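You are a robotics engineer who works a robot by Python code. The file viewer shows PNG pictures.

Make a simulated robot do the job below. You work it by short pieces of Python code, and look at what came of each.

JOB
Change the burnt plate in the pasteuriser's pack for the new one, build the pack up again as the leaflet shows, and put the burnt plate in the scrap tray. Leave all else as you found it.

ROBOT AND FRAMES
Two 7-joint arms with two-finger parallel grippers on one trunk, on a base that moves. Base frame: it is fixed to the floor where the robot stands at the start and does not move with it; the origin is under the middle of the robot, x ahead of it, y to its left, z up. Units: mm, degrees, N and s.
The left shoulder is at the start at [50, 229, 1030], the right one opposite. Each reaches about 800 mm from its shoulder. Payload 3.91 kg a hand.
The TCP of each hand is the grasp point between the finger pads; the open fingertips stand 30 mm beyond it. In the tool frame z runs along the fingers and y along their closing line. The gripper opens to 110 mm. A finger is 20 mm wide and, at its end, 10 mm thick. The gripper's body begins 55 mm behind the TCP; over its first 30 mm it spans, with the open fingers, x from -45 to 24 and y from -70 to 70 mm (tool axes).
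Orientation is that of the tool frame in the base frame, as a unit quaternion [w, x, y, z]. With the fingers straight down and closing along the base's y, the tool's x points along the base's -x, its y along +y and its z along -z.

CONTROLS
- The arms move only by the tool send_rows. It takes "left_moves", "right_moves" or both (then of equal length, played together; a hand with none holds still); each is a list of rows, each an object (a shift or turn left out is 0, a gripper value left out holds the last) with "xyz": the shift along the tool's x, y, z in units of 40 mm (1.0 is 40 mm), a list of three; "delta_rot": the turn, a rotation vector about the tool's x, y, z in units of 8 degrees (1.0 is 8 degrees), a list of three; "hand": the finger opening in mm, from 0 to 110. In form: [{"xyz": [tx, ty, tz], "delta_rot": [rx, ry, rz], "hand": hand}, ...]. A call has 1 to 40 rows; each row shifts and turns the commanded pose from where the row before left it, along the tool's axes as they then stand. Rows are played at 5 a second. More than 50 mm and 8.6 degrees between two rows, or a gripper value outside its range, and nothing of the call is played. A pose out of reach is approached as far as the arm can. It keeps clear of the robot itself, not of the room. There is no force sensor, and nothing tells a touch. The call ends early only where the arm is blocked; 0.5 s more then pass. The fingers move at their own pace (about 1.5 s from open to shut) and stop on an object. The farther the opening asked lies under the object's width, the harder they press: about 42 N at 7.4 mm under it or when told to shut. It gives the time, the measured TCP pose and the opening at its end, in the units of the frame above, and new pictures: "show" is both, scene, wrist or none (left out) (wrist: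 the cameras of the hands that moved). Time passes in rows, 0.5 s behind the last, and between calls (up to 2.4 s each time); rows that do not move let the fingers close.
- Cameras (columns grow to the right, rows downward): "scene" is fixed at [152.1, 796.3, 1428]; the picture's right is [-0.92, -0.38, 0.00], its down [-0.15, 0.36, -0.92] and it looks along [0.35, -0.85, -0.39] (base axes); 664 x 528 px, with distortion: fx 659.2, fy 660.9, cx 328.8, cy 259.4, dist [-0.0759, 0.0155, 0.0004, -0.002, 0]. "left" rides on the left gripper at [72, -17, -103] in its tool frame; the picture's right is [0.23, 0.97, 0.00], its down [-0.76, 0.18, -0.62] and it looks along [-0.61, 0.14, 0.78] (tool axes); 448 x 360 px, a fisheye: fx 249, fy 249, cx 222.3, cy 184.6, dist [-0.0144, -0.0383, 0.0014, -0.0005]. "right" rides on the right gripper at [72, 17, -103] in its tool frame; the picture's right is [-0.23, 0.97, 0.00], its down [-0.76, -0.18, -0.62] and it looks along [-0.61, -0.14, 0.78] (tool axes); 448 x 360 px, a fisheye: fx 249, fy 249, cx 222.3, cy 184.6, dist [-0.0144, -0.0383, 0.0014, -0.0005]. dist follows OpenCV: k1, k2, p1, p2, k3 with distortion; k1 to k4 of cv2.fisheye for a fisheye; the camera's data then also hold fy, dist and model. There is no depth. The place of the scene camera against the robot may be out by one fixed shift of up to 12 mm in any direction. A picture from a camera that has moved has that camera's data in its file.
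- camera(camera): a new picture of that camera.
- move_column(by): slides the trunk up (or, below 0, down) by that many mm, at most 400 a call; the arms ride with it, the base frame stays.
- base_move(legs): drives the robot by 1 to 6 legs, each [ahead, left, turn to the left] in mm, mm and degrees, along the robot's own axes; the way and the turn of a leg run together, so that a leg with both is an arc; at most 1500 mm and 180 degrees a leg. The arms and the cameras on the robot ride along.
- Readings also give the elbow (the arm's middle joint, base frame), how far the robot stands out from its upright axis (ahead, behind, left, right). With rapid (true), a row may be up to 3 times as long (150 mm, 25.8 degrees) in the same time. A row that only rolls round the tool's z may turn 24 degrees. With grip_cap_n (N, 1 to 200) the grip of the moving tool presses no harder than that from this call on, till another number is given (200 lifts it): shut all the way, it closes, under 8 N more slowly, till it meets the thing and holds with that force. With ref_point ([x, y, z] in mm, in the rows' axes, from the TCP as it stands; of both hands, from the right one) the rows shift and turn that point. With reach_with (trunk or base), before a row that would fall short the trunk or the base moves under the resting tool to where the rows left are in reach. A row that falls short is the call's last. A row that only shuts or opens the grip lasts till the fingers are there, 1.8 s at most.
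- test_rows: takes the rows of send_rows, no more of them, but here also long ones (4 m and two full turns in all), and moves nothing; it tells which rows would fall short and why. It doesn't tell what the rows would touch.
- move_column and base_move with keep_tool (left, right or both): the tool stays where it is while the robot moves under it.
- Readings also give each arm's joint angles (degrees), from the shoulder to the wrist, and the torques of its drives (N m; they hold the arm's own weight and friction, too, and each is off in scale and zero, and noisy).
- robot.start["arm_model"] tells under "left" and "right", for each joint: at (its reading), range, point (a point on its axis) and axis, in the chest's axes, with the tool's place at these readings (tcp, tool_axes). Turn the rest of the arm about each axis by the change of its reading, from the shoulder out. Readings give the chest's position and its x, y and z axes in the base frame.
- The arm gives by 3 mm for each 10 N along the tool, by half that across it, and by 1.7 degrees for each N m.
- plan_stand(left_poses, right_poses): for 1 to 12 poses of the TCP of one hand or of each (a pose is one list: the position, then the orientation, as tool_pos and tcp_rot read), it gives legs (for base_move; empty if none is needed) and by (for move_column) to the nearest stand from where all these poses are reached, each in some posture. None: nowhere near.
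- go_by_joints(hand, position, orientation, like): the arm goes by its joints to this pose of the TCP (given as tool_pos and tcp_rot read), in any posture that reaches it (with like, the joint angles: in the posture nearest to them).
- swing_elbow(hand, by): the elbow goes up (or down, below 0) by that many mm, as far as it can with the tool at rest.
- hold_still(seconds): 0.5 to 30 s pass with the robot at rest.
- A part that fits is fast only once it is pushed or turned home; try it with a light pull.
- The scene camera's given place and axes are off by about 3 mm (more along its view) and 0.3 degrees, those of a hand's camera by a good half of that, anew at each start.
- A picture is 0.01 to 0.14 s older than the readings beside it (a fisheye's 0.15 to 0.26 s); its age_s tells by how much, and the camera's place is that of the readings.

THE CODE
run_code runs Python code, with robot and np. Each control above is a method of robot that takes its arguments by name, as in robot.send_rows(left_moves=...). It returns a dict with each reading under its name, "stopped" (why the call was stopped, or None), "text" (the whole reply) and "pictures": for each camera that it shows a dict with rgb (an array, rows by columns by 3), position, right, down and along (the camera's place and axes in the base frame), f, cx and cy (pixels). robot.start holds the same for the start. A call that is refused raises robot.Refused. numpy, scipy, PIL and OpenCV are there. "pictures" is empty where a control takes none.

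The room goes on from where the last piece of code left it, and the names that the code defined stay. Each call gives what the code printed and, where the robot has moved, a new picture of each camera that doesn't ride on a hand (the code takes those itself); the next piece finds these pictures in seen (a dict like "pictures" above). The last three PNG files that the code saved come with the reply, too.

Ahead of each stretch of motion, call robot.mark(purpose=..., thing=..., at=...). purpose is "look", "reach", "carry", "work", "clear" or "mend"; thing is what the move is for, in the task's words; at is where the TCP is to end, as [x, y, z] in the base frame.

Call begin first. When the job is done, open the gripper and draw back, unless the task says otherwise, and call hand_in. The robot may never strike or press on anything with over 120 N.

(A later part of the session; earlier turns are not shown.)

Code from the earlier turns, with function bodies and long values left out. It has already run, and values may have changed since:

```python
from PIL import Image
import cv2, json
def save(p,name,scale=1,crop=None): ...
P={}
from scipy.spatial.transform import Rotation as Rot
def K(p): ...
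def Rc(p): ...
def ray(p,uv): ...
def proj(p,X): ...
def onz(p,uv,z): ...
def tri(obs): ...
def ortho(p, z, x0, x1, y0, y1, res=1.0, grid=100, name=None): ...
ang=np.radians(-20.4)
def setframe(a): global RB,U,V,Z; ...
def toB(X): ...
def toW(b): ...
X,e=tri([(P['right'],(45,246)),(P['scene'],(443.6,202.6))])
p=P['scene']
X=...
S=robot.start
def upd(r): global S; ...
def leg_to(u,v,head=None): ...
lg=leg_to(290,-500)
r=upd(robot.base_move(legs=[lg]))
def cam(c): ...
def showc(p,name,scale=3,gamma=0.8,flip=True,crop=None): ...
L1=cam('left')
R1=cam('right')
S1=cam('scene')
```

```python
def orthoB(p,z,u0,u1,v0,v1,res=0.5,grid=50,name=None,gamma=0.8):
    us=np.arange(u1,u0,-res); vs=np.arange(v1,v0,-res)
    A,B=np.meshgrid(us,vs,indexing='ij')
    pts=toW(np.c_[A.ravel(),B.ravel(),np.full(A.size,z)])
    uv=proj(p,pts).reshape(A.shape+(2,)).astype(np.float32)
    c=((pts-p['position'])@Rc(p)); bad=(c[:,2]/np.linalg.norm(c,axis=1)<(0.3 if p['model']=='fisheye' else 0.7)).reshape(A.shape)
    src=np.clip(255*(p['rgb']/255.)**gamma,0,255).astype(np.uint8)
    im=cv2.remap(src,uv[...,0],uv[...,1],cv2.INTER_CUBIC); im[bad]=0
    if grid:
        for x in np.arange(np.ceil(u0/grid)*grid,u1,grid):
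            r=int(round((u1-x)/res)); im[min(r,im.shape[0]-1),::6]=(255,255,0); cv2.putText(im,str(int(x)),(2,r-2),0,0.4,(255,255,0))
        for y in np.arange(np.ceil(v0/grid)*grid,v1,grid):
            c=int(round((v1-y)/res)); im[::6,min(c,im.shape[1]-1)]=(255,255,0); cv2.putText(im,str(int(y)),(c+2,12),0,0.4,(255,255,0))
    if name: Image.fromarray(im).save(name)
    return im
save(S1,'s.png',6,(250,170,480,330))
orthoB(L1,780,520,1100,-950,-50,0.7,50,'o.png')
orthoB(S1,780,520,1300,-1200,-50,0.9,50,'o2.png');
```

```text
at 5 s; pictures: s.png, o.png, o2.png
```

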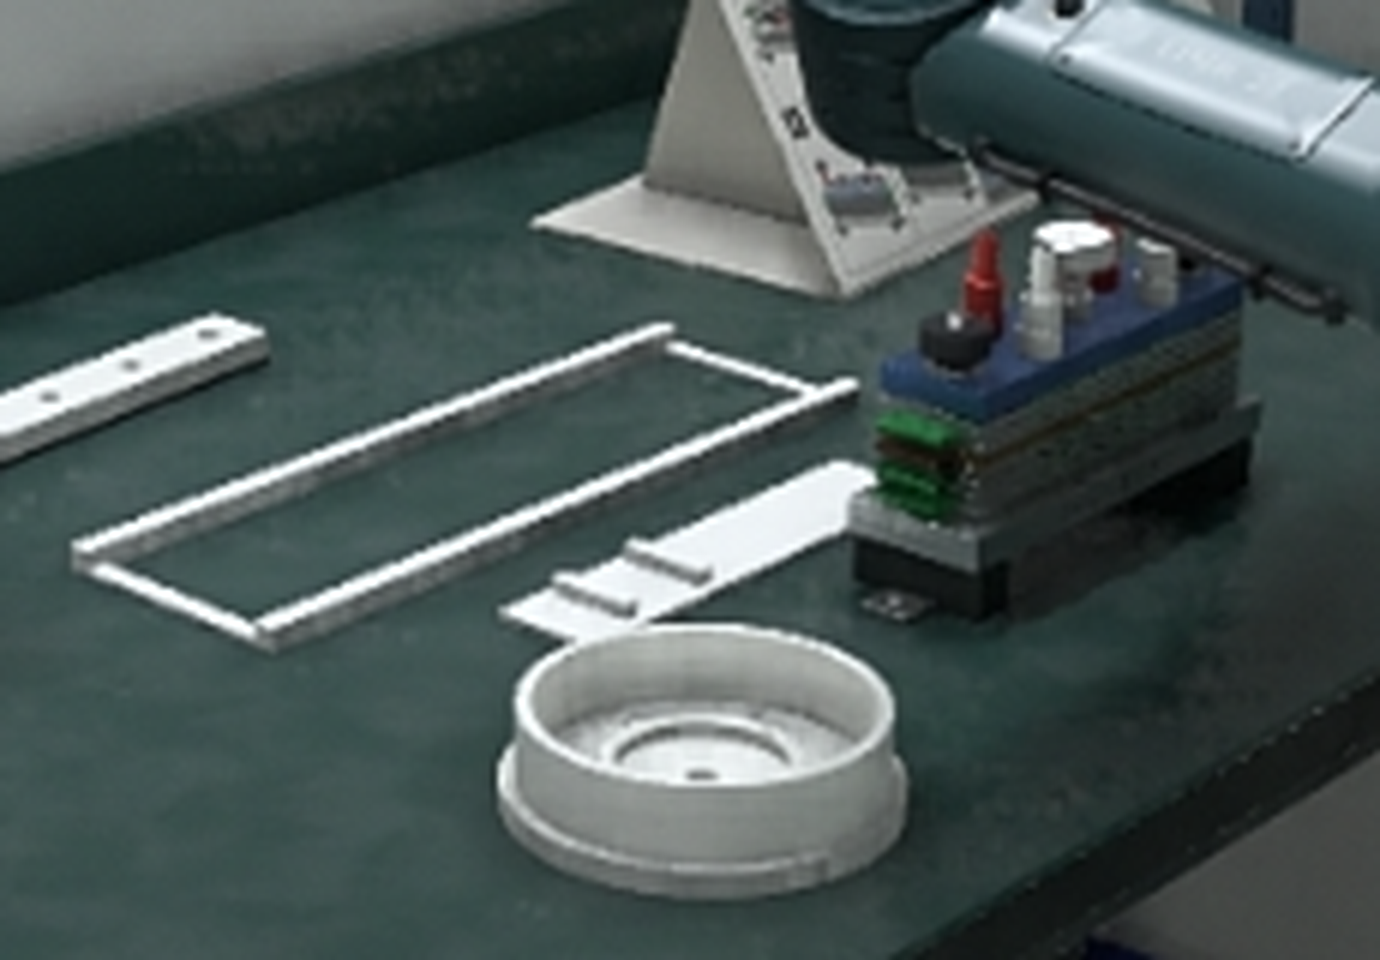

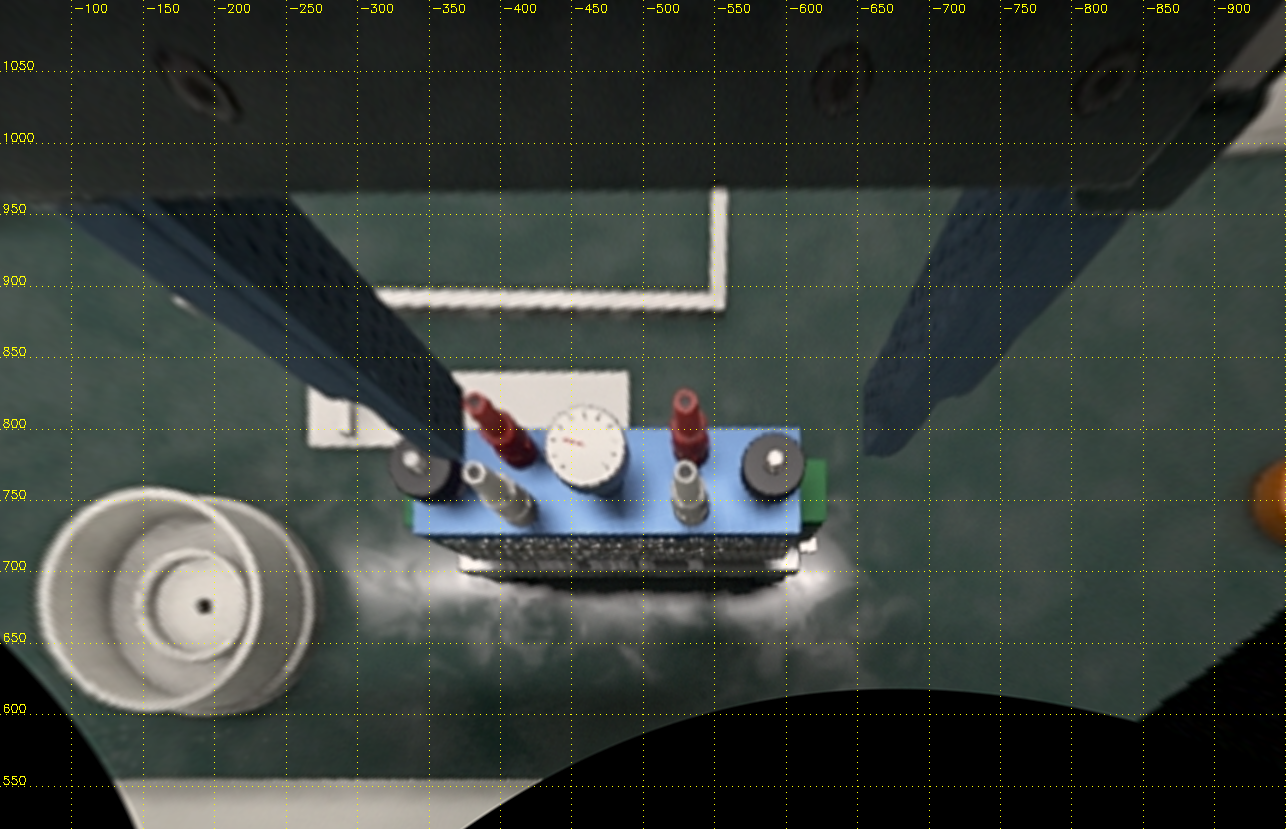

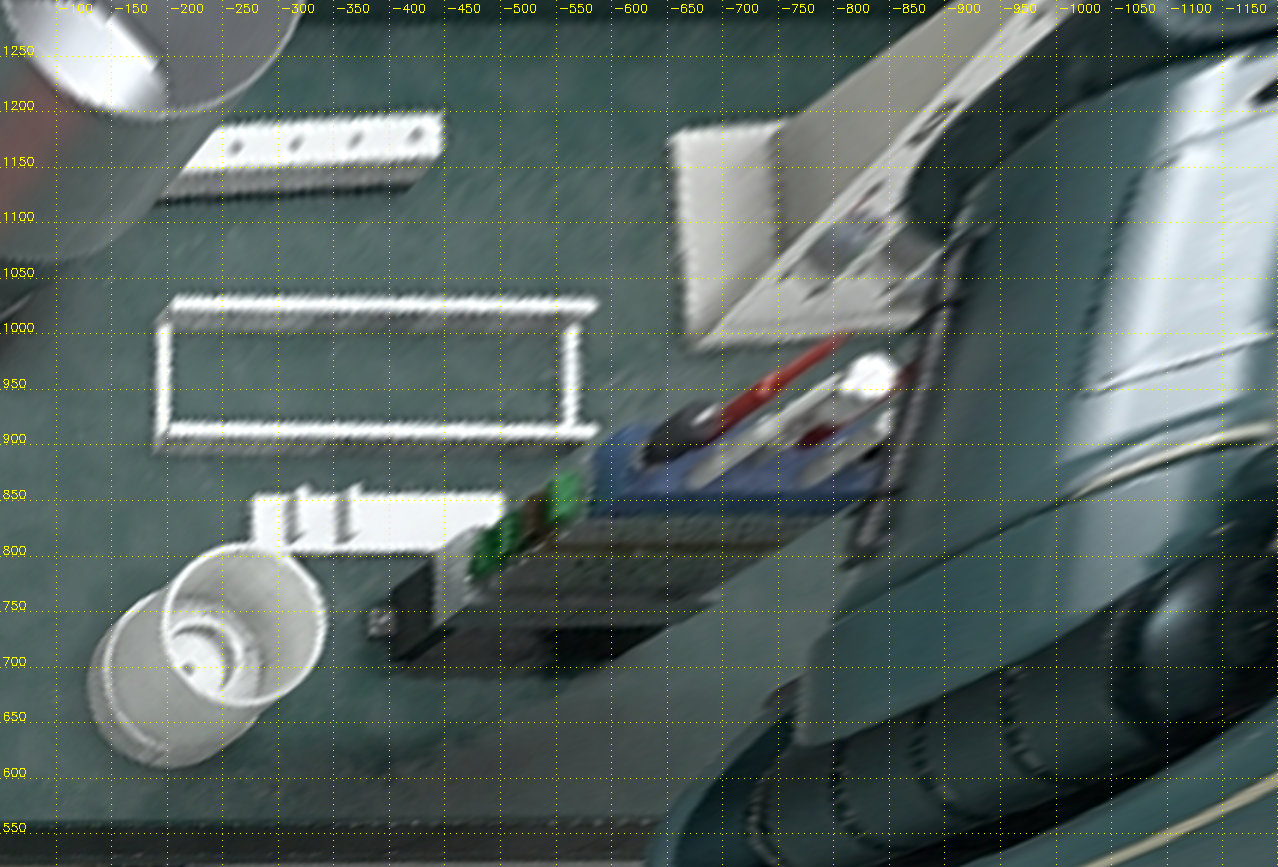

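```python
from scipy.optimize import least_squares
from scipy.spatial.transform import Slerp
R0=np.array([[-1,0,0],[0,1,0],[0,0,-1.]]).T
def ori(yaw=0,pitch=0,roll=0,side=0):
    # bench-frame orientation: pitch>0 tips fingers forward, yaw about vertical, roll about tool z, side>0 tips fingers left
    return Rot.from_euler('z',yaw,degrees=True).as_matrix()@Rot.from_euler('x',side,degrees=True).as_matrix()@Rot.from_euler('y',-pitch,degrees=True).as_matrix()@R0@Rot.from_euler('z',roll,degrees=True).as_matrix()
def q2R(q): return Rot.from_quat([q[1],q[2],q[3],q[0]]).as_matrix()
def R2q(R):
    q=Rot.from_matrix(R).as_quat(); return [float(q[3]),float(q[0]),float(q[1]),float(q[2])]
def pose(h,s=None):
    s=s or S
    return toB(s[h+'_tool_pos']),RB.T@q2R(s[h+'_tcp_rot'])
def rotd(A,B): return np.degrees(Rot.from_matrix(A.T@B).as_rotvec())
def sample_path(start,wps,vmax=40,wmax=7,blend=0.35,ease=True,nmin=1):
    # wps: list of (p,R,hand or None); returns list of (p,R,hand)
    pts=[(np.array(start[0],float),start[1],start[2])]
    for w in wps:
        pts.append((np.array(w[0],float),w[1] if w[1] is not None else pts[-1][1],w[2] if len(w)>2 and w[2] is not None else pts[-1][2]))
    T=[0]
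    for a,b in zip(pts,pts[1:]):
        rv=rotd(a[1],b[1])
        T.append(T[-1]+max(np.linalg.norm(b[0]-a[0])/vmax,np.linalg.norm(rv)/wmax,1e-3))
    T=np.array(T); tot=T[-1]
    sl=Slerp(T,Rot.from_matrix([p[1] for p in pts])); Pp=np.array([p[0] for p in pts]); H=np.array([p[2] for p in pts],float)
    n=max(nmin,int(np.ceil(tot+(1.2 if ease and tot>1 else 0))))
    w=np.ones(n)
    if ease and n>=3: w[0]=0.5;w[-1]=0.3
    ts=np.cumsum(w)/w.sum()*tot; ts[-1]=tot
    out=[]
    for t in ts:
        t=min(t,tot)
        out.append((np.array([np.interp(t,T,Pp[:,i]) for i in range(3)]),sl(t).as_matrix(),float(np.interp(t,T,H))))
    return out
def to_rows(start,path):
    rows=[];p,R=start[0],start[1]
    for q,Q,h in path:
        row={'xyz':[float(x) for x in R.T@(q-p)/40],'delta_rot':[float(x) for x in rotd(R,Q)/8]}
        if h is not None: row['hand']=float(np.clip(h,0,110))
        rows.append(row);p,R=q,Q
    return rows
GR={'left':110.,'right':110.}
def test(h,wps,**kw):
    st=pose(h)+(GR[h],)
    rows=to_rows(st,sample_path(st,wps,**kw))
    r=robot.test_rows(**{h+'_moves':rows}); return r['text']
def campose(h,p,R):
    off=np.array([72,-17 if h=='left' else 17,-103.]); return p+R@off
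def tcp_for_cam(h,c,R):
    off=np.array([72,-17 if h=='left' else 17,-103.]); return np.array(c,float)-R@off
# leaflet plane
S0=P['scene']
obs=[(351,124),(425,105),(458,186),(390.5,219)]
def lc(x):
    u,v,a,w,hh,t=x
    e=np.array([-np.sin(a),-np.cos(a),0]); n=np.array([np.cos(a),-np.sin(a),0]); up=n*np.sin(t)+Z*np.cos(t)
    BL=np.array([u,v,788]); return np.array([BL+up*hh,BL+up*hh+e*w,BL+e*w,BL])
f=least_squares(lambda x:(proj(S0,toW(lc(x)))-obs).ravel(),[985,-660,0,400,300,0.5]);print(f.x,np.degrees(f.x[[2,5]]),f.fun);print(lc(f.x))
LEAF=lc(f.x)
# bench height from L1/R1
print(tri([(L1,(448-830/3,360-735/3)),(R1,(448-125/3,360-598/3))]))
```

```text
[ 974.5 -658.6   -0.1  426.9  297.7    0.5] [-5.2 29.4] [ 0.1  0.2 -0.1 -0.3  0.1  0.1 -0.1 -0.1]
[[ 1119.9  -645.3  1047.4]
 [ 1158.5 -1070.5  1047.4]
 [ 1013.2 -1083.7   788. ]
 [  974.5  -658.6   788. ]]
(array([ 480.6, -795. ,  893.1]), [array([ 0.2, -0.3]), array([-0. ,  0.2])])
at 5 s; pictures: none, as the robot has not moved
```

```python
def camT(h,pic,s):
    p=np.array(s[h+'_tool_pos']);R=q2R(s[h+'_tcp_rot'])
    return R.T@(pic['position']-p),R.T@Rc(pic)
CT={'left':camT('left',L1,S),'right':camT('right',R1,S)}
print(CT)
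def vcam(h,p,R):
    t,Q=CT[h]; Rw=RB@R; c=dict(L1 if h=='left' else R1); M=Rw@Q
    c.update(position=toW(p)+Rw@t,right=M[:,0],down=M[:,1],along=M[:,2]); return c
def flip3(pts): return np.array([(448-x/3,360-y/3) for x,y in pts])
maskL=np.zeros((360,448),np.uint8); cv2.circle(maskL,(222,185),228,1,-1)
cv2.fillPoly(maskL,[flip3([(100,0),(1344,0),(1290,440),(1230,545),(1170,510),(600,400),(190,365),(140,230)]).astype(np.int32)],0)
maskLf=maskL.copy()
cv2.fillPoly(maskLf,[flip3([(220,370),(380,380),(445,570),(410,640),(300,530)]).astype(np.int32)],0)
cv2.fillPoly(maskLf,[flip3([(1055,495),(1195,545),(1080,690),(980,755),(955,750),(958,660)]).astype(np.int32)],0)
a,b=np.meshgrid(np.linspace(0.02,0.98,15),np.linspace(0.04,0.92,10))
LP=LEAF[3]+a.reshape(-1,1)*(LEAF[2]-LEAF[3])+b.reshape(-1,1)*(LEAF[0]-LEAF[3])
nrm=np.cross(LEAF[0]-LEAF[3],LEAF[2]-LEAF[3]);nrm/=np.linalg.norm(nrm);print(nrm)
sh=toB(np.array(S['chest position'])+np.array(S['chest axes']).T@np.array([50,229,0]));print(sh)
rng=np.random.default_rng(0);res=[]
for i in range(30000):
    yaw=rng.uniform(-60,0);pit=rng.uniform(20,70);rol=rng.uniform(-20,30)
    R=ori(yaw,pit,rol); d=np.array([1,rng.uniform(-1.3,-0.5),rng.uniform(0,0.3)]);w=sh+d/np.linalg.norm(d)*rng.uniform(520,590)
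    p=w+R[:,2]*190
    c=vcam('left',p,R); uv=proj(c,toW(LP)); ok=(uv[:,0]>=0)&(uv[:,0]<447)&(uv[:,1]>=0)&(uv[:,1]<359)
    vis=np.zeros(len(LP));vis[ok]=maskLf[uv[ok,1].astype(int),uv[ok,0].astype(int)]
    dv=LP-toB(c['position']);D=np.linalg.norm(dv,axis=1);q=np.sqrt(np.abs(dv@nrm)/D)/D
    res.append((vis.mean(),np.mean(1/q)/249,yaw,pit,rol,*p))
res=np.array(res);np.set_printoptions(precision=2)
for lim in (0.95,0.9,0.85,0.75):
    r_=res[res[:,0]>lim]; print(lim,r_[np.argsort(r_[:,1])[:3]])
np.set_printoptions(precision=1)
```

```text
{'left': (array([  72.3,  -17.7, -103.5]), array([[ 0.2, -0.8, -0.6],
       [ 1. ,  0.2,  0.1],
       [ 0. , -0.6,  0.8]])), 'right': (array([  74.3,   16.4, -102.6]), array([[-0.2, -0.8, -0.6],
       [ 1. , -0.2, -0.1],
       [ 0. , -0.6,  0.8]]))}
[ 0.9  0.1 -0.5]
[ 337.6 -270.5 1029.9]
0.95 [[   0.95    1.71  -29.81   57.86    8.99  873.27 -779.31  979.2 ]
 [   0.95    1.76  -22.25   63.89   15.17  852.24 -790.8   954.96]
 [   0.95    1.77  -34.72   60.16  -19.86  853.02 -768.72 1021.83]]
0.9 [[   0.93    1.66  -32.34   61.06  -13.95  862.17 -804.23  988.36]
 [   0.91    1.66  -25.35   58.98  -15.8   874.25 -772.91  982.8 ]
 [   0.93    1.67  -35.22   59.46   -7.71  887.1  -774.82  979.78]]
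0.85 [[   0.86    1.6   -23.06   60.61  -16.1   912.18 -745.81  966.94]
 [   0.86    1.61  -28.1    66.63  -10.41  890.8  -778.9   985.63]
 [   0.88    1.61  -46.82   66.79  -16.91  894.9  -789.69  988.81]]
0.75 [[   0.76    1.57  -20.1    69.13  -12.15  921.32 -745.01  982.12]
 [   0.81    1.58  -23.87   64.71  -19.19  902.07 -761.39  997.9 ]
 [   0.78    1.59  -19.68   69.04   -9.09  926.74 -741.29  962.08]]
at 5 s; pictures: none, as the robot has not moved
```

```python
R1b=cam('right'); print(np.abs(R1b['rgb'].astype(int)-R1['rgb']).mean())
print(R1['rgb'][330:352,195,1], R1['rgb'][332:352,170,1])
print(L1['rgb'][330:352,245,1])
print(L1['rgb'][156:170,240,1], L1['rgb'][190:205,260,1])
print(R1['rgb'][28:45,280,1])
```

```text
0.8573557374338624
[ 27  28  30  32  33  35  37  52 103 163 195 203 205 205 201 176 117  55
  33  29  25  21] [ 19  22  22  26  30  55 117 177 199 203 204 201 177 116  53  30  27  23
  20  17]
[ 28  33  35  39  40  46 107 203 242 245 246 246 245 228 106  38  39  41
  37  31  29  25]
[205 204 205 204 204 205 207 211 197 123  54  44  51  54] [ 32  55 139 216 221 219 174 105  59  55  59  60  59  59  59]
[69 69 69 68 70 70 66 52 37 37 45 55 57 60 64 64 65]
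at 5 s; pictures: none, as the robot has not moved
```

```python
maskR=np.zeros((360,448),np.uint8); cv2.circle(maskR,(222,185),228,1,-1)
cv2.fillPoly(maskR,[flip3([(0,0),(1230,0),(1190,210),(1150,355),(700,392),(180,495),(110,340),(40,120)]).astype(np.int32)],0)
maskRf=maskR.copy()
cv2.fillPoly(maskRf,[flip3([(165,500),(310,465),(408,650),(408,730),(365,730),(285,665)]).astype(np.int32)],0)
cv2.fillPoly(maskRf,[flip3([(975,355),(1120,360),(1045,520),(965,615),(935,610),(912,550)]).astype(np.int32)],0)
shR=toB(np.array(S['chest position'])+np.array(S['chest axes']).T@np.array([50,-229,0]));print(shR)
res=[]
for i in range(30000):
    yaw=rng.uniform(-30,20);pit=rng.uniform(20,70);rol=rng.uniform(-25,25)
    R=ori(yaw,pit,rol); p=np.array([rng.uniform(800,1020),rng.uniform(-950,-780),rng.uniform(900,1080)])
    if np.linalg.norm(p-R[:,2]*190-shR)>590: continue
    if -(p+R[:,2]*30-LEAF[3])@nrm<60: continue
    c=vcam('right',p,R); uv=proj(c,toW(LP)); ok=(uv[:,0]>=0)&(uv[:,0]<447)&(uv[:,1]>=0)&(uv[:,1]<359)
    vis=np.zeros(len(LP));vis[ok]=maskRf[uv[ok,1].astype(int),uv[ok,0].astype(int)]
    dv=LP-toB(c['position']);D=np.linalg.norm(dv,axis=1);q=np.sqrt(np.abs(dv@nrm)/D)/D
    res.append((vis.mean(),np.mean(1/q)/249,yaw,pit,rol,*p))
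res=np.array(res);np.set_printoptions(precision=2)
for lim in (0.95,0.9,0.85,0.75,0.6):
    r_=res[res[:,0]>lim]; print(lim,r_[np.argsort(r_[:,1])[:3]])
np.set_printoptions(precision=1)
print(pose('right'))
```

```text
[ 340.  -728.5 1029.7]
0.95 [[   0.97    1.53   11.45   28.76  -14.96  938.37 -799.8  1073.68]
 [   0.96    1.54    1.88   26.84  -22.84  956.28 -780.44 1074.25]
 [   0.95    1.55   19.62   41.99    2.33  899.28 -818.12 1053.  ]]
0.9 [[   0.91    1.39   14.47   30.08  -11.87  964.24 -830.13 1049.1 ]
 [   0.91    1.4    11.29   35.59   -8.68  949.96 -871.53 1045.45]
 [   0.91    1.4     9.59   41.85  -13.09  926.19 -814.03 1009.21]]
0.85 [[   0.87    1.35   14.85   28.78   -7.03  977.35 -828.83 1038.54]
 [   0.87    1.35    6.43   37.07  -13.    948.54 -840.36 1017.97]
 [   0.85    1.36    1.22   32.73  -11.79  983.23 -819.32 1042.38]]
0.75 [[   0.75    1.21   12.23   30.57   -5.32  995.06 -808.36  983.5 ]
 [   0.75    1.24    7.47   41.01   -5.87  988.82 -887.51 1013.7 ]
 [   0.77    1.24   13.63   42.94   11.3   981.8  -853.89 1004.04]]
0.6 [[   0.61    1.12    7.78   58.72    7.9  1008.92 -868.85  999.19]
 [   0.61    1.13    0.63   56.03  -11.64 1009.16 -865.95 1004.95]
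 [   0.62    1.14    1.06   58.47  -15.28  997.45 -868.29  989.69]]
(array([ 587.9, -831.4, 1044.6]), array([[-1., -0., -0.],
       [-0.,  1.,  0.],
       [ 0.,  0., -1.]]))
at 5 s; pictures: none, as the robot has not moved
```

```python
CMD={}
def go(h,wps,vmax=40,wmax=7,tail=0,from_meas=False,extra=None,**kw):
    st=(pose(h) if (from_meas or h not in CMD) else CMD[h])+(GR[h],)
    path=sample_path(st,wps,vmax=vmax,wmax=wmax,**kw)
    path+= [path[-1]]*tail
    return play(h,st,path,**(extra or {}))
def play(h,st,path,**kw):
    rows=to_rows(st,path)
    for i in range(0,len(rows),40):
        r=upd(robot.send_rows(**{h+'_moves':rows[i:i+40]},**kw))
        if r['stopped']: print(r['text']);CMD.pop(h,None);return r
    GR[h]=path[-1][2]
    p,R=pose(h)
    print(h,'rows',len(rows),'t',r['time'],'at',p,'err',p-path[-1][0],'rot err',rotd(path[-1][1],R),'grip',r[h+'_grip_width'])
    return r
def mark(purpose,thing,b): robot.mark(purpose=purpose,thing=thing,at=[float(round(v,1)) for v in toW(b)])
def camavg(c,n=8):
    ps=[cam(c) for i in range(n)]; p=dict(ps[-1]); p['f32']=np.mean([q['rgb'].astype(np.float32) for q in ps],0); p['rgb']=np.clip(p['f32']+0.5,0,255).astype(np.uint8); p['S']=S; return p
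tg=(np.array([960,-840,1040.]),ori(12,34,-9))
print(test('right',[tg]))
```

```text
right hand would fall short: row 9, 10, 11 (row 9: joint 1, 7 at its end (1 is at the shoulder); short by 20.0 mm and 2.0 degrees; another posture of the arm reaches the last pose; with reach_with the robot looks for a place from which the rows are in reach)
at 5 s; pictures: scene
```

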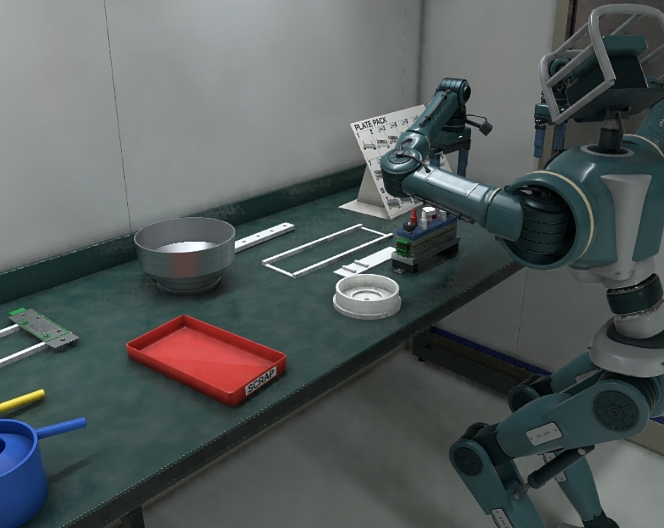

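```python
AM=robot.start['arm_model']
def rodr(a,t):
    Kx=np.array([[0,-a[2],a[1]],[a[2],0,-a[0]],[-a[1],a[0],0]]); return np.eye(3)+np.sin(t)*Kx+(1-np.cos(t))*Kx@Kx
MD={h:dict(at=np.array(AM[h]['at']),rng=np.array(AM[h]['range']),pt=np.array(AM[h]['point']),ax=np.array([np.array(a)/np.linalg.norm(a) for a in AM[h]['axis']]),tcp=np.array(AM[h]['tcp']),R=np.array(AM[h]['tool_axes']).T) for h in ('left','right')}
def fkc(h,q):
    m=MD[h];R=np.eye(3);t=np.zeros(3);pts=[];axs=[]
    for i in range(7):
        pts.append(R@m['pt'][i]+t);axs.append(R@m['ax'][i])
        Ri=rodr(m['ax'][i],np.radians(q[i]-m['at'][i])); ti=m['pt'][i]-Ri@m['pt'][i]
        t=R@ti+t;R=R@Ri
    return R@m['tcp']+t,R@m['R'],np.array(pts),np.array(axs)
def chest(s=None):
    s=s or S
    return toB(s['chest position']),RB.T@np.array(s['chest axes']).T
def fk(h,q,ch=None):
    c,C=ch or chest();p,R,pts,ax=fkc(h,q);return c+C@p,C@R,c+pts@C.T
def ik(h,p,R,q0,ch=None,it=60,cen=0.0):
    c,C=ch or chest(); pc=C.T@(p-c);Rt=C.T@R;q=np.array(q0,float);m=MD[h]
    for k in range(it):
        P_,R_,pts,ax=fkc(h,q)
        e=np.r_[(pc-P_)/200,Rot.from_matrix(Rt@R_.T).as_rotvec()]
        J=np.r_[np.cross(ax,P_-pts).T/200,ax.T]
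        Ji=J.T@np.linalg.inv(J@J.T+1e-3*np.eye(6))
        dq=Ji@e
        if cen and k<it-10:
            x=(q-m['rng'].mean(1))/(np.diff(m['rng'],axis=1)[:,0]/2)
            dq+=(np.eye(7)-Ji@J)@(-cen*x**5)
        n=np.abs(dq).max()
        if n>0.3:dq*=0.3/n
        q=np.clip(q+np.degrees(dq),m['rng'][:,0],m['rng'][:,1])
        if not cen and np.linalg.norm(e)<1e-4:break
    return q,np.linalg.norm(e)*200
def margin(h,q): r=MD[h]['rng'];return np.min(np.minimum(q-r[:,0],r[:,1]-q))
def iks(h,p,R,n=30,ch=None):
    out=[];r=MD[h]['rng']
    for i in range(n):
        q,e=ik(h,p,R,rng.uniform(r[:,0],r[:,1]),ch,cen=0.3)
        if e<1 and not any(np.abs(q-o).max()<25 for o in out): out.append(q)
    out.sort(key=lambda q:-margin(h,q))
    for q in out: print(q,'margin %.0f'%margin(h,q),'elbow',fk(h,q,ch)[2][3])
    return out
print(fk('right',S['right_joint angles'])[0],pose('right')[0])
print('right leaflet');iks('right',*tg)
print('left pack');iks('left',np.array([730,-490,890.]),ori())
print('left pack 90');iks('left',np.array([730,-490,890.]),ori(-90))
print('left pack +90');iks('left',np.array([730,-490,890.]),ori(90))
c,C=chest();ch=(c+[0,0,150],C)
print('left pack up');iks('left',np.array([730,-490,890.]),ori(),ch=ch)
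print('left pack 90');iks('left',np.array([730,-490,890.]),ori(-90),ch=ch);
```

```text
[ 588.4 -832.5 1044.6] [ 587.9 -831.4 1044.6]
right leaflet
[ 98.8  40.1 -70.1  55.3  79.1 -80.9  -6.6] margin 34 elbow [ 586.4 -912.3 1074.5]
[ 83.6  29.1 -28.3  55.3  46.6 -96.1 -14.4] margin 19 elbow [ 616.4 -869.7 1016.2]
[ 99.8 -11.8  72.1  55.3 -59.  -91.  -59.5] margin 11 elbow [ 641.6 -682.2 1087.7]
[114.  -12.4 102.6  55.3  94.3  77.3 116.2] margin 11 elbow [ 622.1 -679.4 1150.2]
[-57.3 142.   57.6  55.3 116.9 -61.8  -9.4] margin 5 elbow [ 561.1 -904.9 1158. ]
left pack
[ 104.8   15.2  -99.2   92.1  -75.9   84.4 -105.3] margin 31 elbow [ 632.3 -206.7 1104.5]
[102.1  15.6 -95.8  92.  101.5 -87.1  75.3] margin 28 elbow [ 635.  -205.  1091.3]
left pack 90
[101.7  15.6 -95.4  92.  101.2 -87.5 -14.6] margin 28 elbow [ 635.3 -204.8 1089.5]
[ 117.2   11.5 -114.7   92.1  -62.7   72.2  160. ] margin 12 elbow [ 614.7 -224.9 1162.7]
left pack +90
[ 105.8   15.  -100.4   92.1  -74.9   83.4  -15.6] margin 32 elbow [ 631.3 -207.5 1109.1]
[ 108.3   14.5 -103.5   92.   107.6  -81.   163.7] margin 8 elbow [ 628.4 -210.  1121. ]
left pack up
[  83.8   14.5 -100.3   89.8  -96.1   78.2 -103.9] margin 37 elbow [ 640.1 -210.2 1143.4]
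[ 73.7  15.2 -87.4  89.8  74.3 -88.2  74.2] margin 27 elbow [ 629.6 -207.  1095.2]
[  45.7    4.5  -50.8   89.8   40.2 -114.    57.5] margin 1 elbow [ 568.3 -260.6  972.1]
left pack 90
[ 79.5  15.1 -94.8  89.7  79.8 -82.5 -14.5] margin 32 elbow [ 636.4 -207.5 1122.7]
[  79.3   15.1  -94.5   89.7 -100.4   82.7  165.4] margin 7 elbow [ 636.1 -207.4 1121.6]
at 5 s; pictures: none, as the robot has not moved
```

```python
tg=(np.array([955,-860,1040.]),ori(2,34,-6))
c=vcam('right',*tg); uv=proj(c,toW(LEAF));print(uv)
q0=np.array(S['right_joint angles'])
q,e=ik('right',*tg,[100,40,-90,55,-80,80,-150],cen=0.3,it=100);print(q,e)
for t in np.linspace(0,1,9):
    p,R,pts=fk('right',q0+(q-q0)*t);print(p,R[:,2]*100,'elbow',pts[3])
print(test('right',[tg]))
```

```text
[[391.6 209.8]
 [ 92.6 238.8]
 [ 66.9  46.9]
 [358.7  -2.5]]
[ 108.5   43.   -90.4   58.2  -93.    74.4 -172. ] 2.1332193205635973e-13
[ 588.4 -832.5 1044.6] [  -0.1   -0.1 -100. ] elbow [  355.2 -1008.2  1163.9]
[ 621.  -880.9 1042. ] [ 13.9  17.9 -97.4] elbow [  338.5 -1026.8  1116.3]
[ 657.  -919.4 1023.7] [ 25.4  31.5 -91.5] elbow [  343.8 -1036.8  1067.7]
[ 701.7 -938.5  996. ] [ 32.8  40.7 -85.3] elbow [  369.6 -1037.7  1027.2]
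[ 754.8 -935.   969.3] [ 36.5  45.2 -81.4] elbow [  410.8 -1029.7  1002.2]
[ 811.9 -914.   953.7] [ 38.2  44.6 -81. ] elbow [  459.9 -1013.3   997.8]
[ 867.  -886.4  956.1] [ 40.5  37.6 -83.4] elbow [ 508.  -989.4 1015.5]
[ 916.  -865.4  982.4] [ 46.1  23.3 -85.7] elbow [ 546.6 -959.2 1053.1]
[ 955. -860. 1040.] [ 55.9   2.  -82.9] elbow [ 569.  -924.1 1105.7]
every row is in reach
at 5 s; pictures: scene
```

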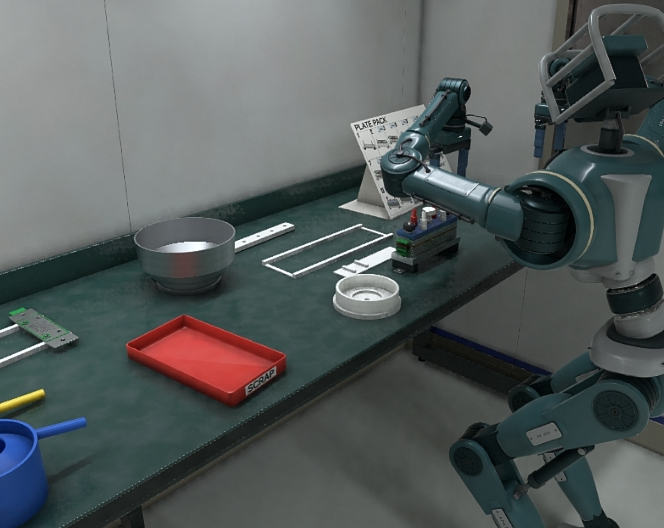

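```python
tg=(np.array([955,-860,1045.]),ori(0,35,-3))
q,e=ik('right',*tg,[115,40,-105,58,-78,66,-160]);print(q,e,fk('right',q)[2][3])
def gbj(h,p,R,like):
    r=upd(robot.go_by_joints(hand=h,position=[float(v) for v in toW(p)],orientation=R2q(RB@R),like=[float(v) for v in like]))
    CMD.pop(h,None);print(h,'t',r['time'],pose(h)[0],r[h+'_joint angles'],toB(r[h+'_elbow']));return r
mark('look','leaflet',tg[0])
gbj('right',*tg,q)
R2=camavg('right',16)
def deconv(img,sig,lam=0.003,up=1):
    img=img.astype(np.float32);pad=16;im=np.pad(img,((pad,pad),(pad,pad),(0,0)),mode='edge');H,W=im.shape[:2]
    fy=np.fft.fftfreq(H)[:,None];fx=np.fft.fftfreq(W)[None,:];f2=fx**2+fy**2
    G=np.exp(-2*np.pi**2*sig**2*f2);Wn=G/(G**2+lam*(f2/0.1))
    out=np.real(np.fft.ifft2(np.fft.fft2(im,axes=(0,1))*Wn[...,None],axes=(0,1)))[pad:-pad,pad:-pad]
    return np.clip(out,0,255).astype(np.float32)
def rectify(p,img,O,ex,ey,w,h,res):
    a,b=np.meshgrid(np.arange(0,w,res),np.arange(0,h,res));pts=O+a.reshape(-1,1)*ex+b.reshape(-1,1)*ey
    uv=proj(p,toW(pts)).reshape(a.shape+(2,)).astype(np.float32)
    return cv2.remap(img,uv[...,0],uv[...,1],cv2.INTER_LANCZOS4)
ex=LEAF[1]-LEAF[0];ex/=np.linalg.norm(ex);ey=LEAF[3]-LEAF[0];ey/=np.linalg.norm(ey)
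d=deconv(R2['f32'],1.0,0.003)
im=rectify(R2,d,LEAF[0]-20*ex-20*ey,ex,ey,470,340,0.3)
Image.fromarray(np.clip(im*255/np.percentile(im,98),0,255).astype(np.uint8)).save('leaf.png')
showc(R2,'r.png')
```

```text
[ 117.5   42.2 -107.8   59.2  -83.1   67.6 -166.2] 0.015847349113017262 [ 558.9 -921.5 1136.1]
right t 9.7 [ 954.7 -859.8 1043.9] [116.3, 42.2, -105.8, 58.8, -84.4, 68.4, -166.3] [ 562.5 -919.9 1130.5]
at 10 s; pictures: scene, leaf.png, r.png
```

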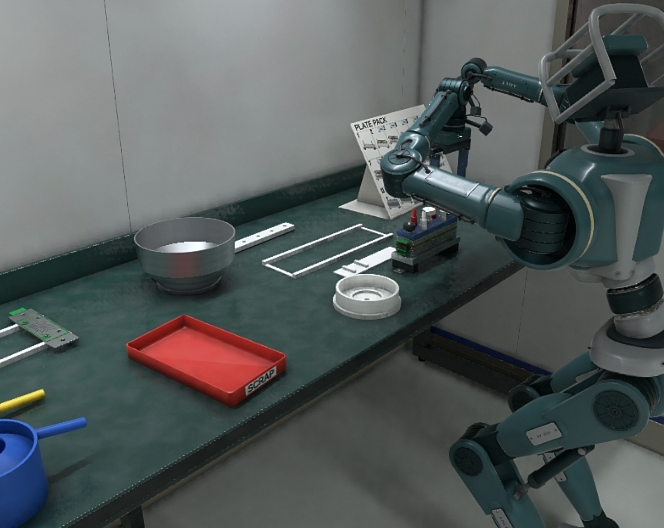

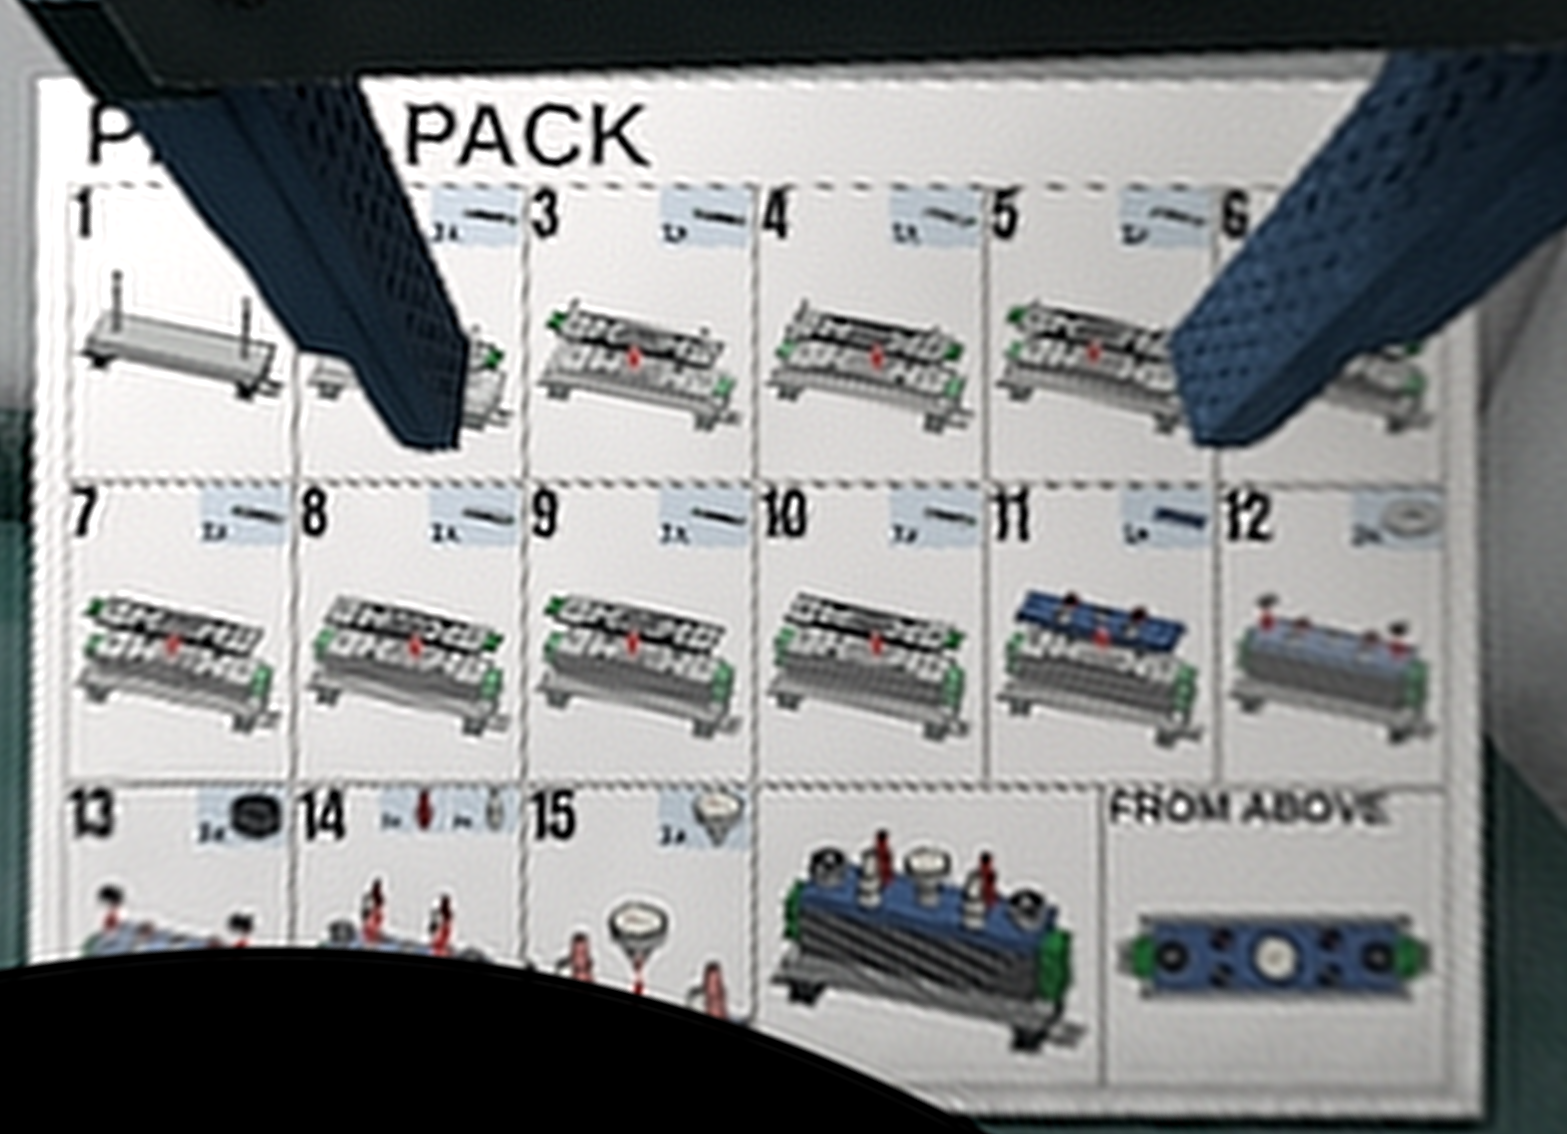

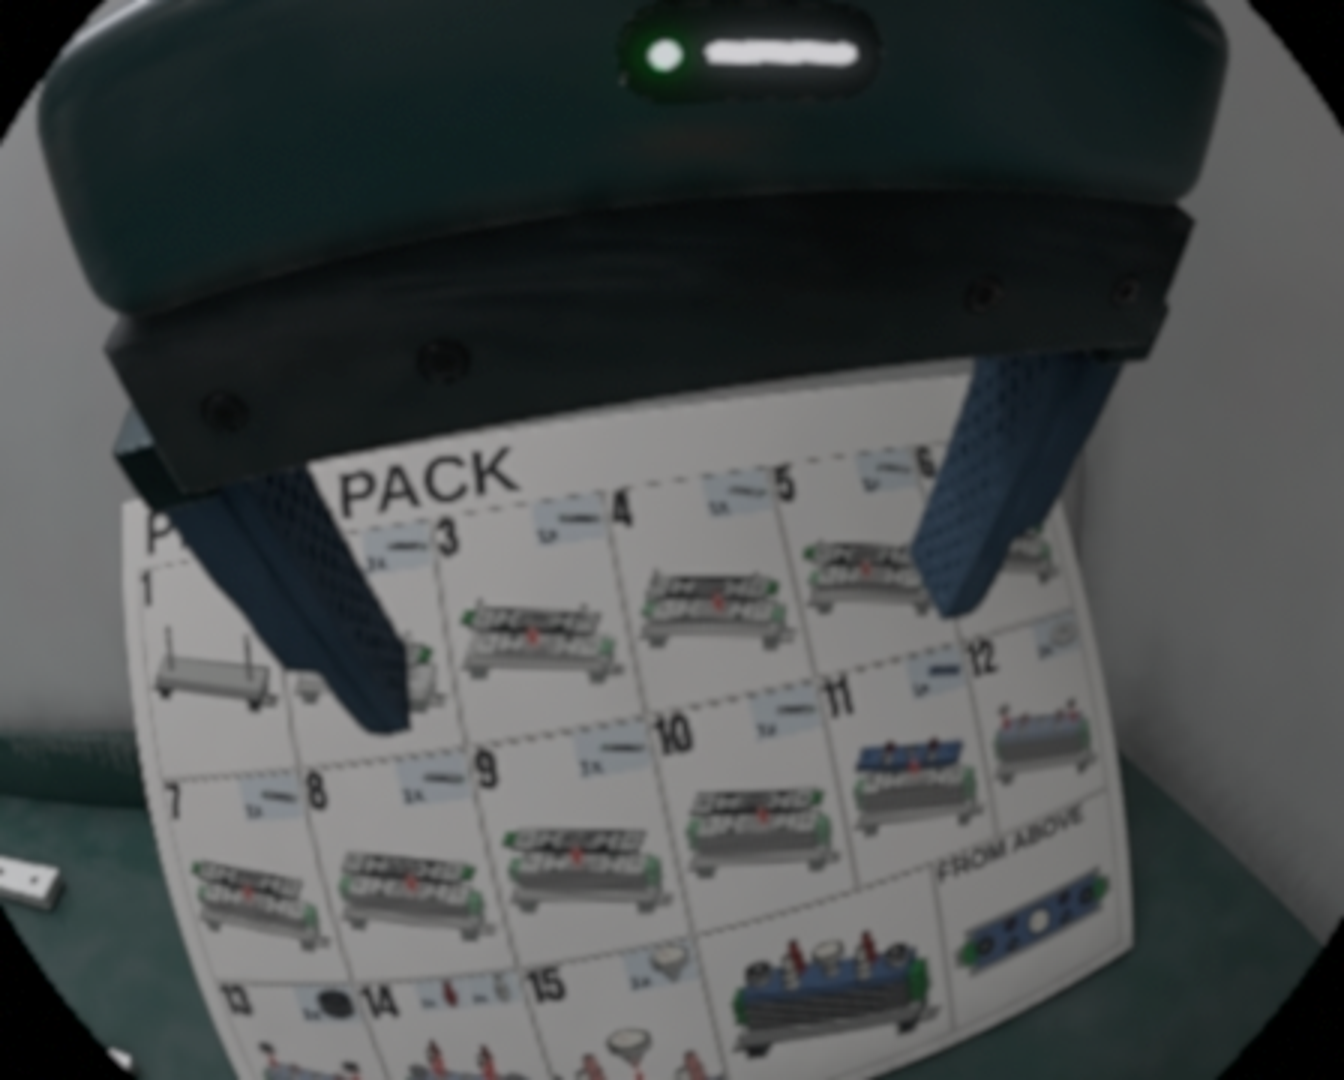

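```python
im=rectify(R2,d,LEAF[0]+200*ex+120*ey,ex,ey,230,195,0.17)
Image.fromarray(np.clip(im*255/np.percentile(im,98),0,255).astype(np.uint8)).save('leaf.png')
L2=camavg('left',12)
def crop(p,name,box,scale=8,sig=0.6,lam=0.01,gamma=0.75,flip=True,gain=1.0):
    # box in flipped pixel coords (x0,y0,x1,y1) for hand cams
    img=deconv(p['f32'] if 'f32' in p else p['rgb'],sig,lam) if sig else p['rgb'].astype(np.float32)
    if flip: img=img[::-1,::-1]
    x0,y0,x1,y1=box
    im=cv2.resize(np.ascontiguousarray(img[y0:y1,x0:x1]),None,fx=scale,fy=scale,interpolation=cv2.INTER_CUBIC)
    im=np.clip(255*(np.clip(im*gain,0,255)/255)**gamma,0,255).astype(np.uint8)
    if name: Image.fromarray(im).save(name)
    def back(x,y):
        a=x0+(x+0.5)/scale-0.5;b=y0+(y+0.5)/scale-0.5
        return (img.shape[1]-1-a,img.shape[0]-1-b) if flip else (a,b)
    def fwd(uv):
        uv=np.atleast_2d(uv).astype(float)
        if flip: uv=np.array([img.shape[1]-1,img.shape[0]-1])-uv
        return (uv-[x0,y0]+0.5)*scale-0.5
    back.fwd=fwd;back.im=im;back.p=p
    return back
bL2=crop(L2,'l.png',(85,170,315,310),6)
S2=camavg('scene',12)
bS2=crop(S2,'s.png',(380,195,470,280),14,flip=False,sig=0.5)
```

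```text
at 10 s; pictures: leaf.png, l.png, s.png
```

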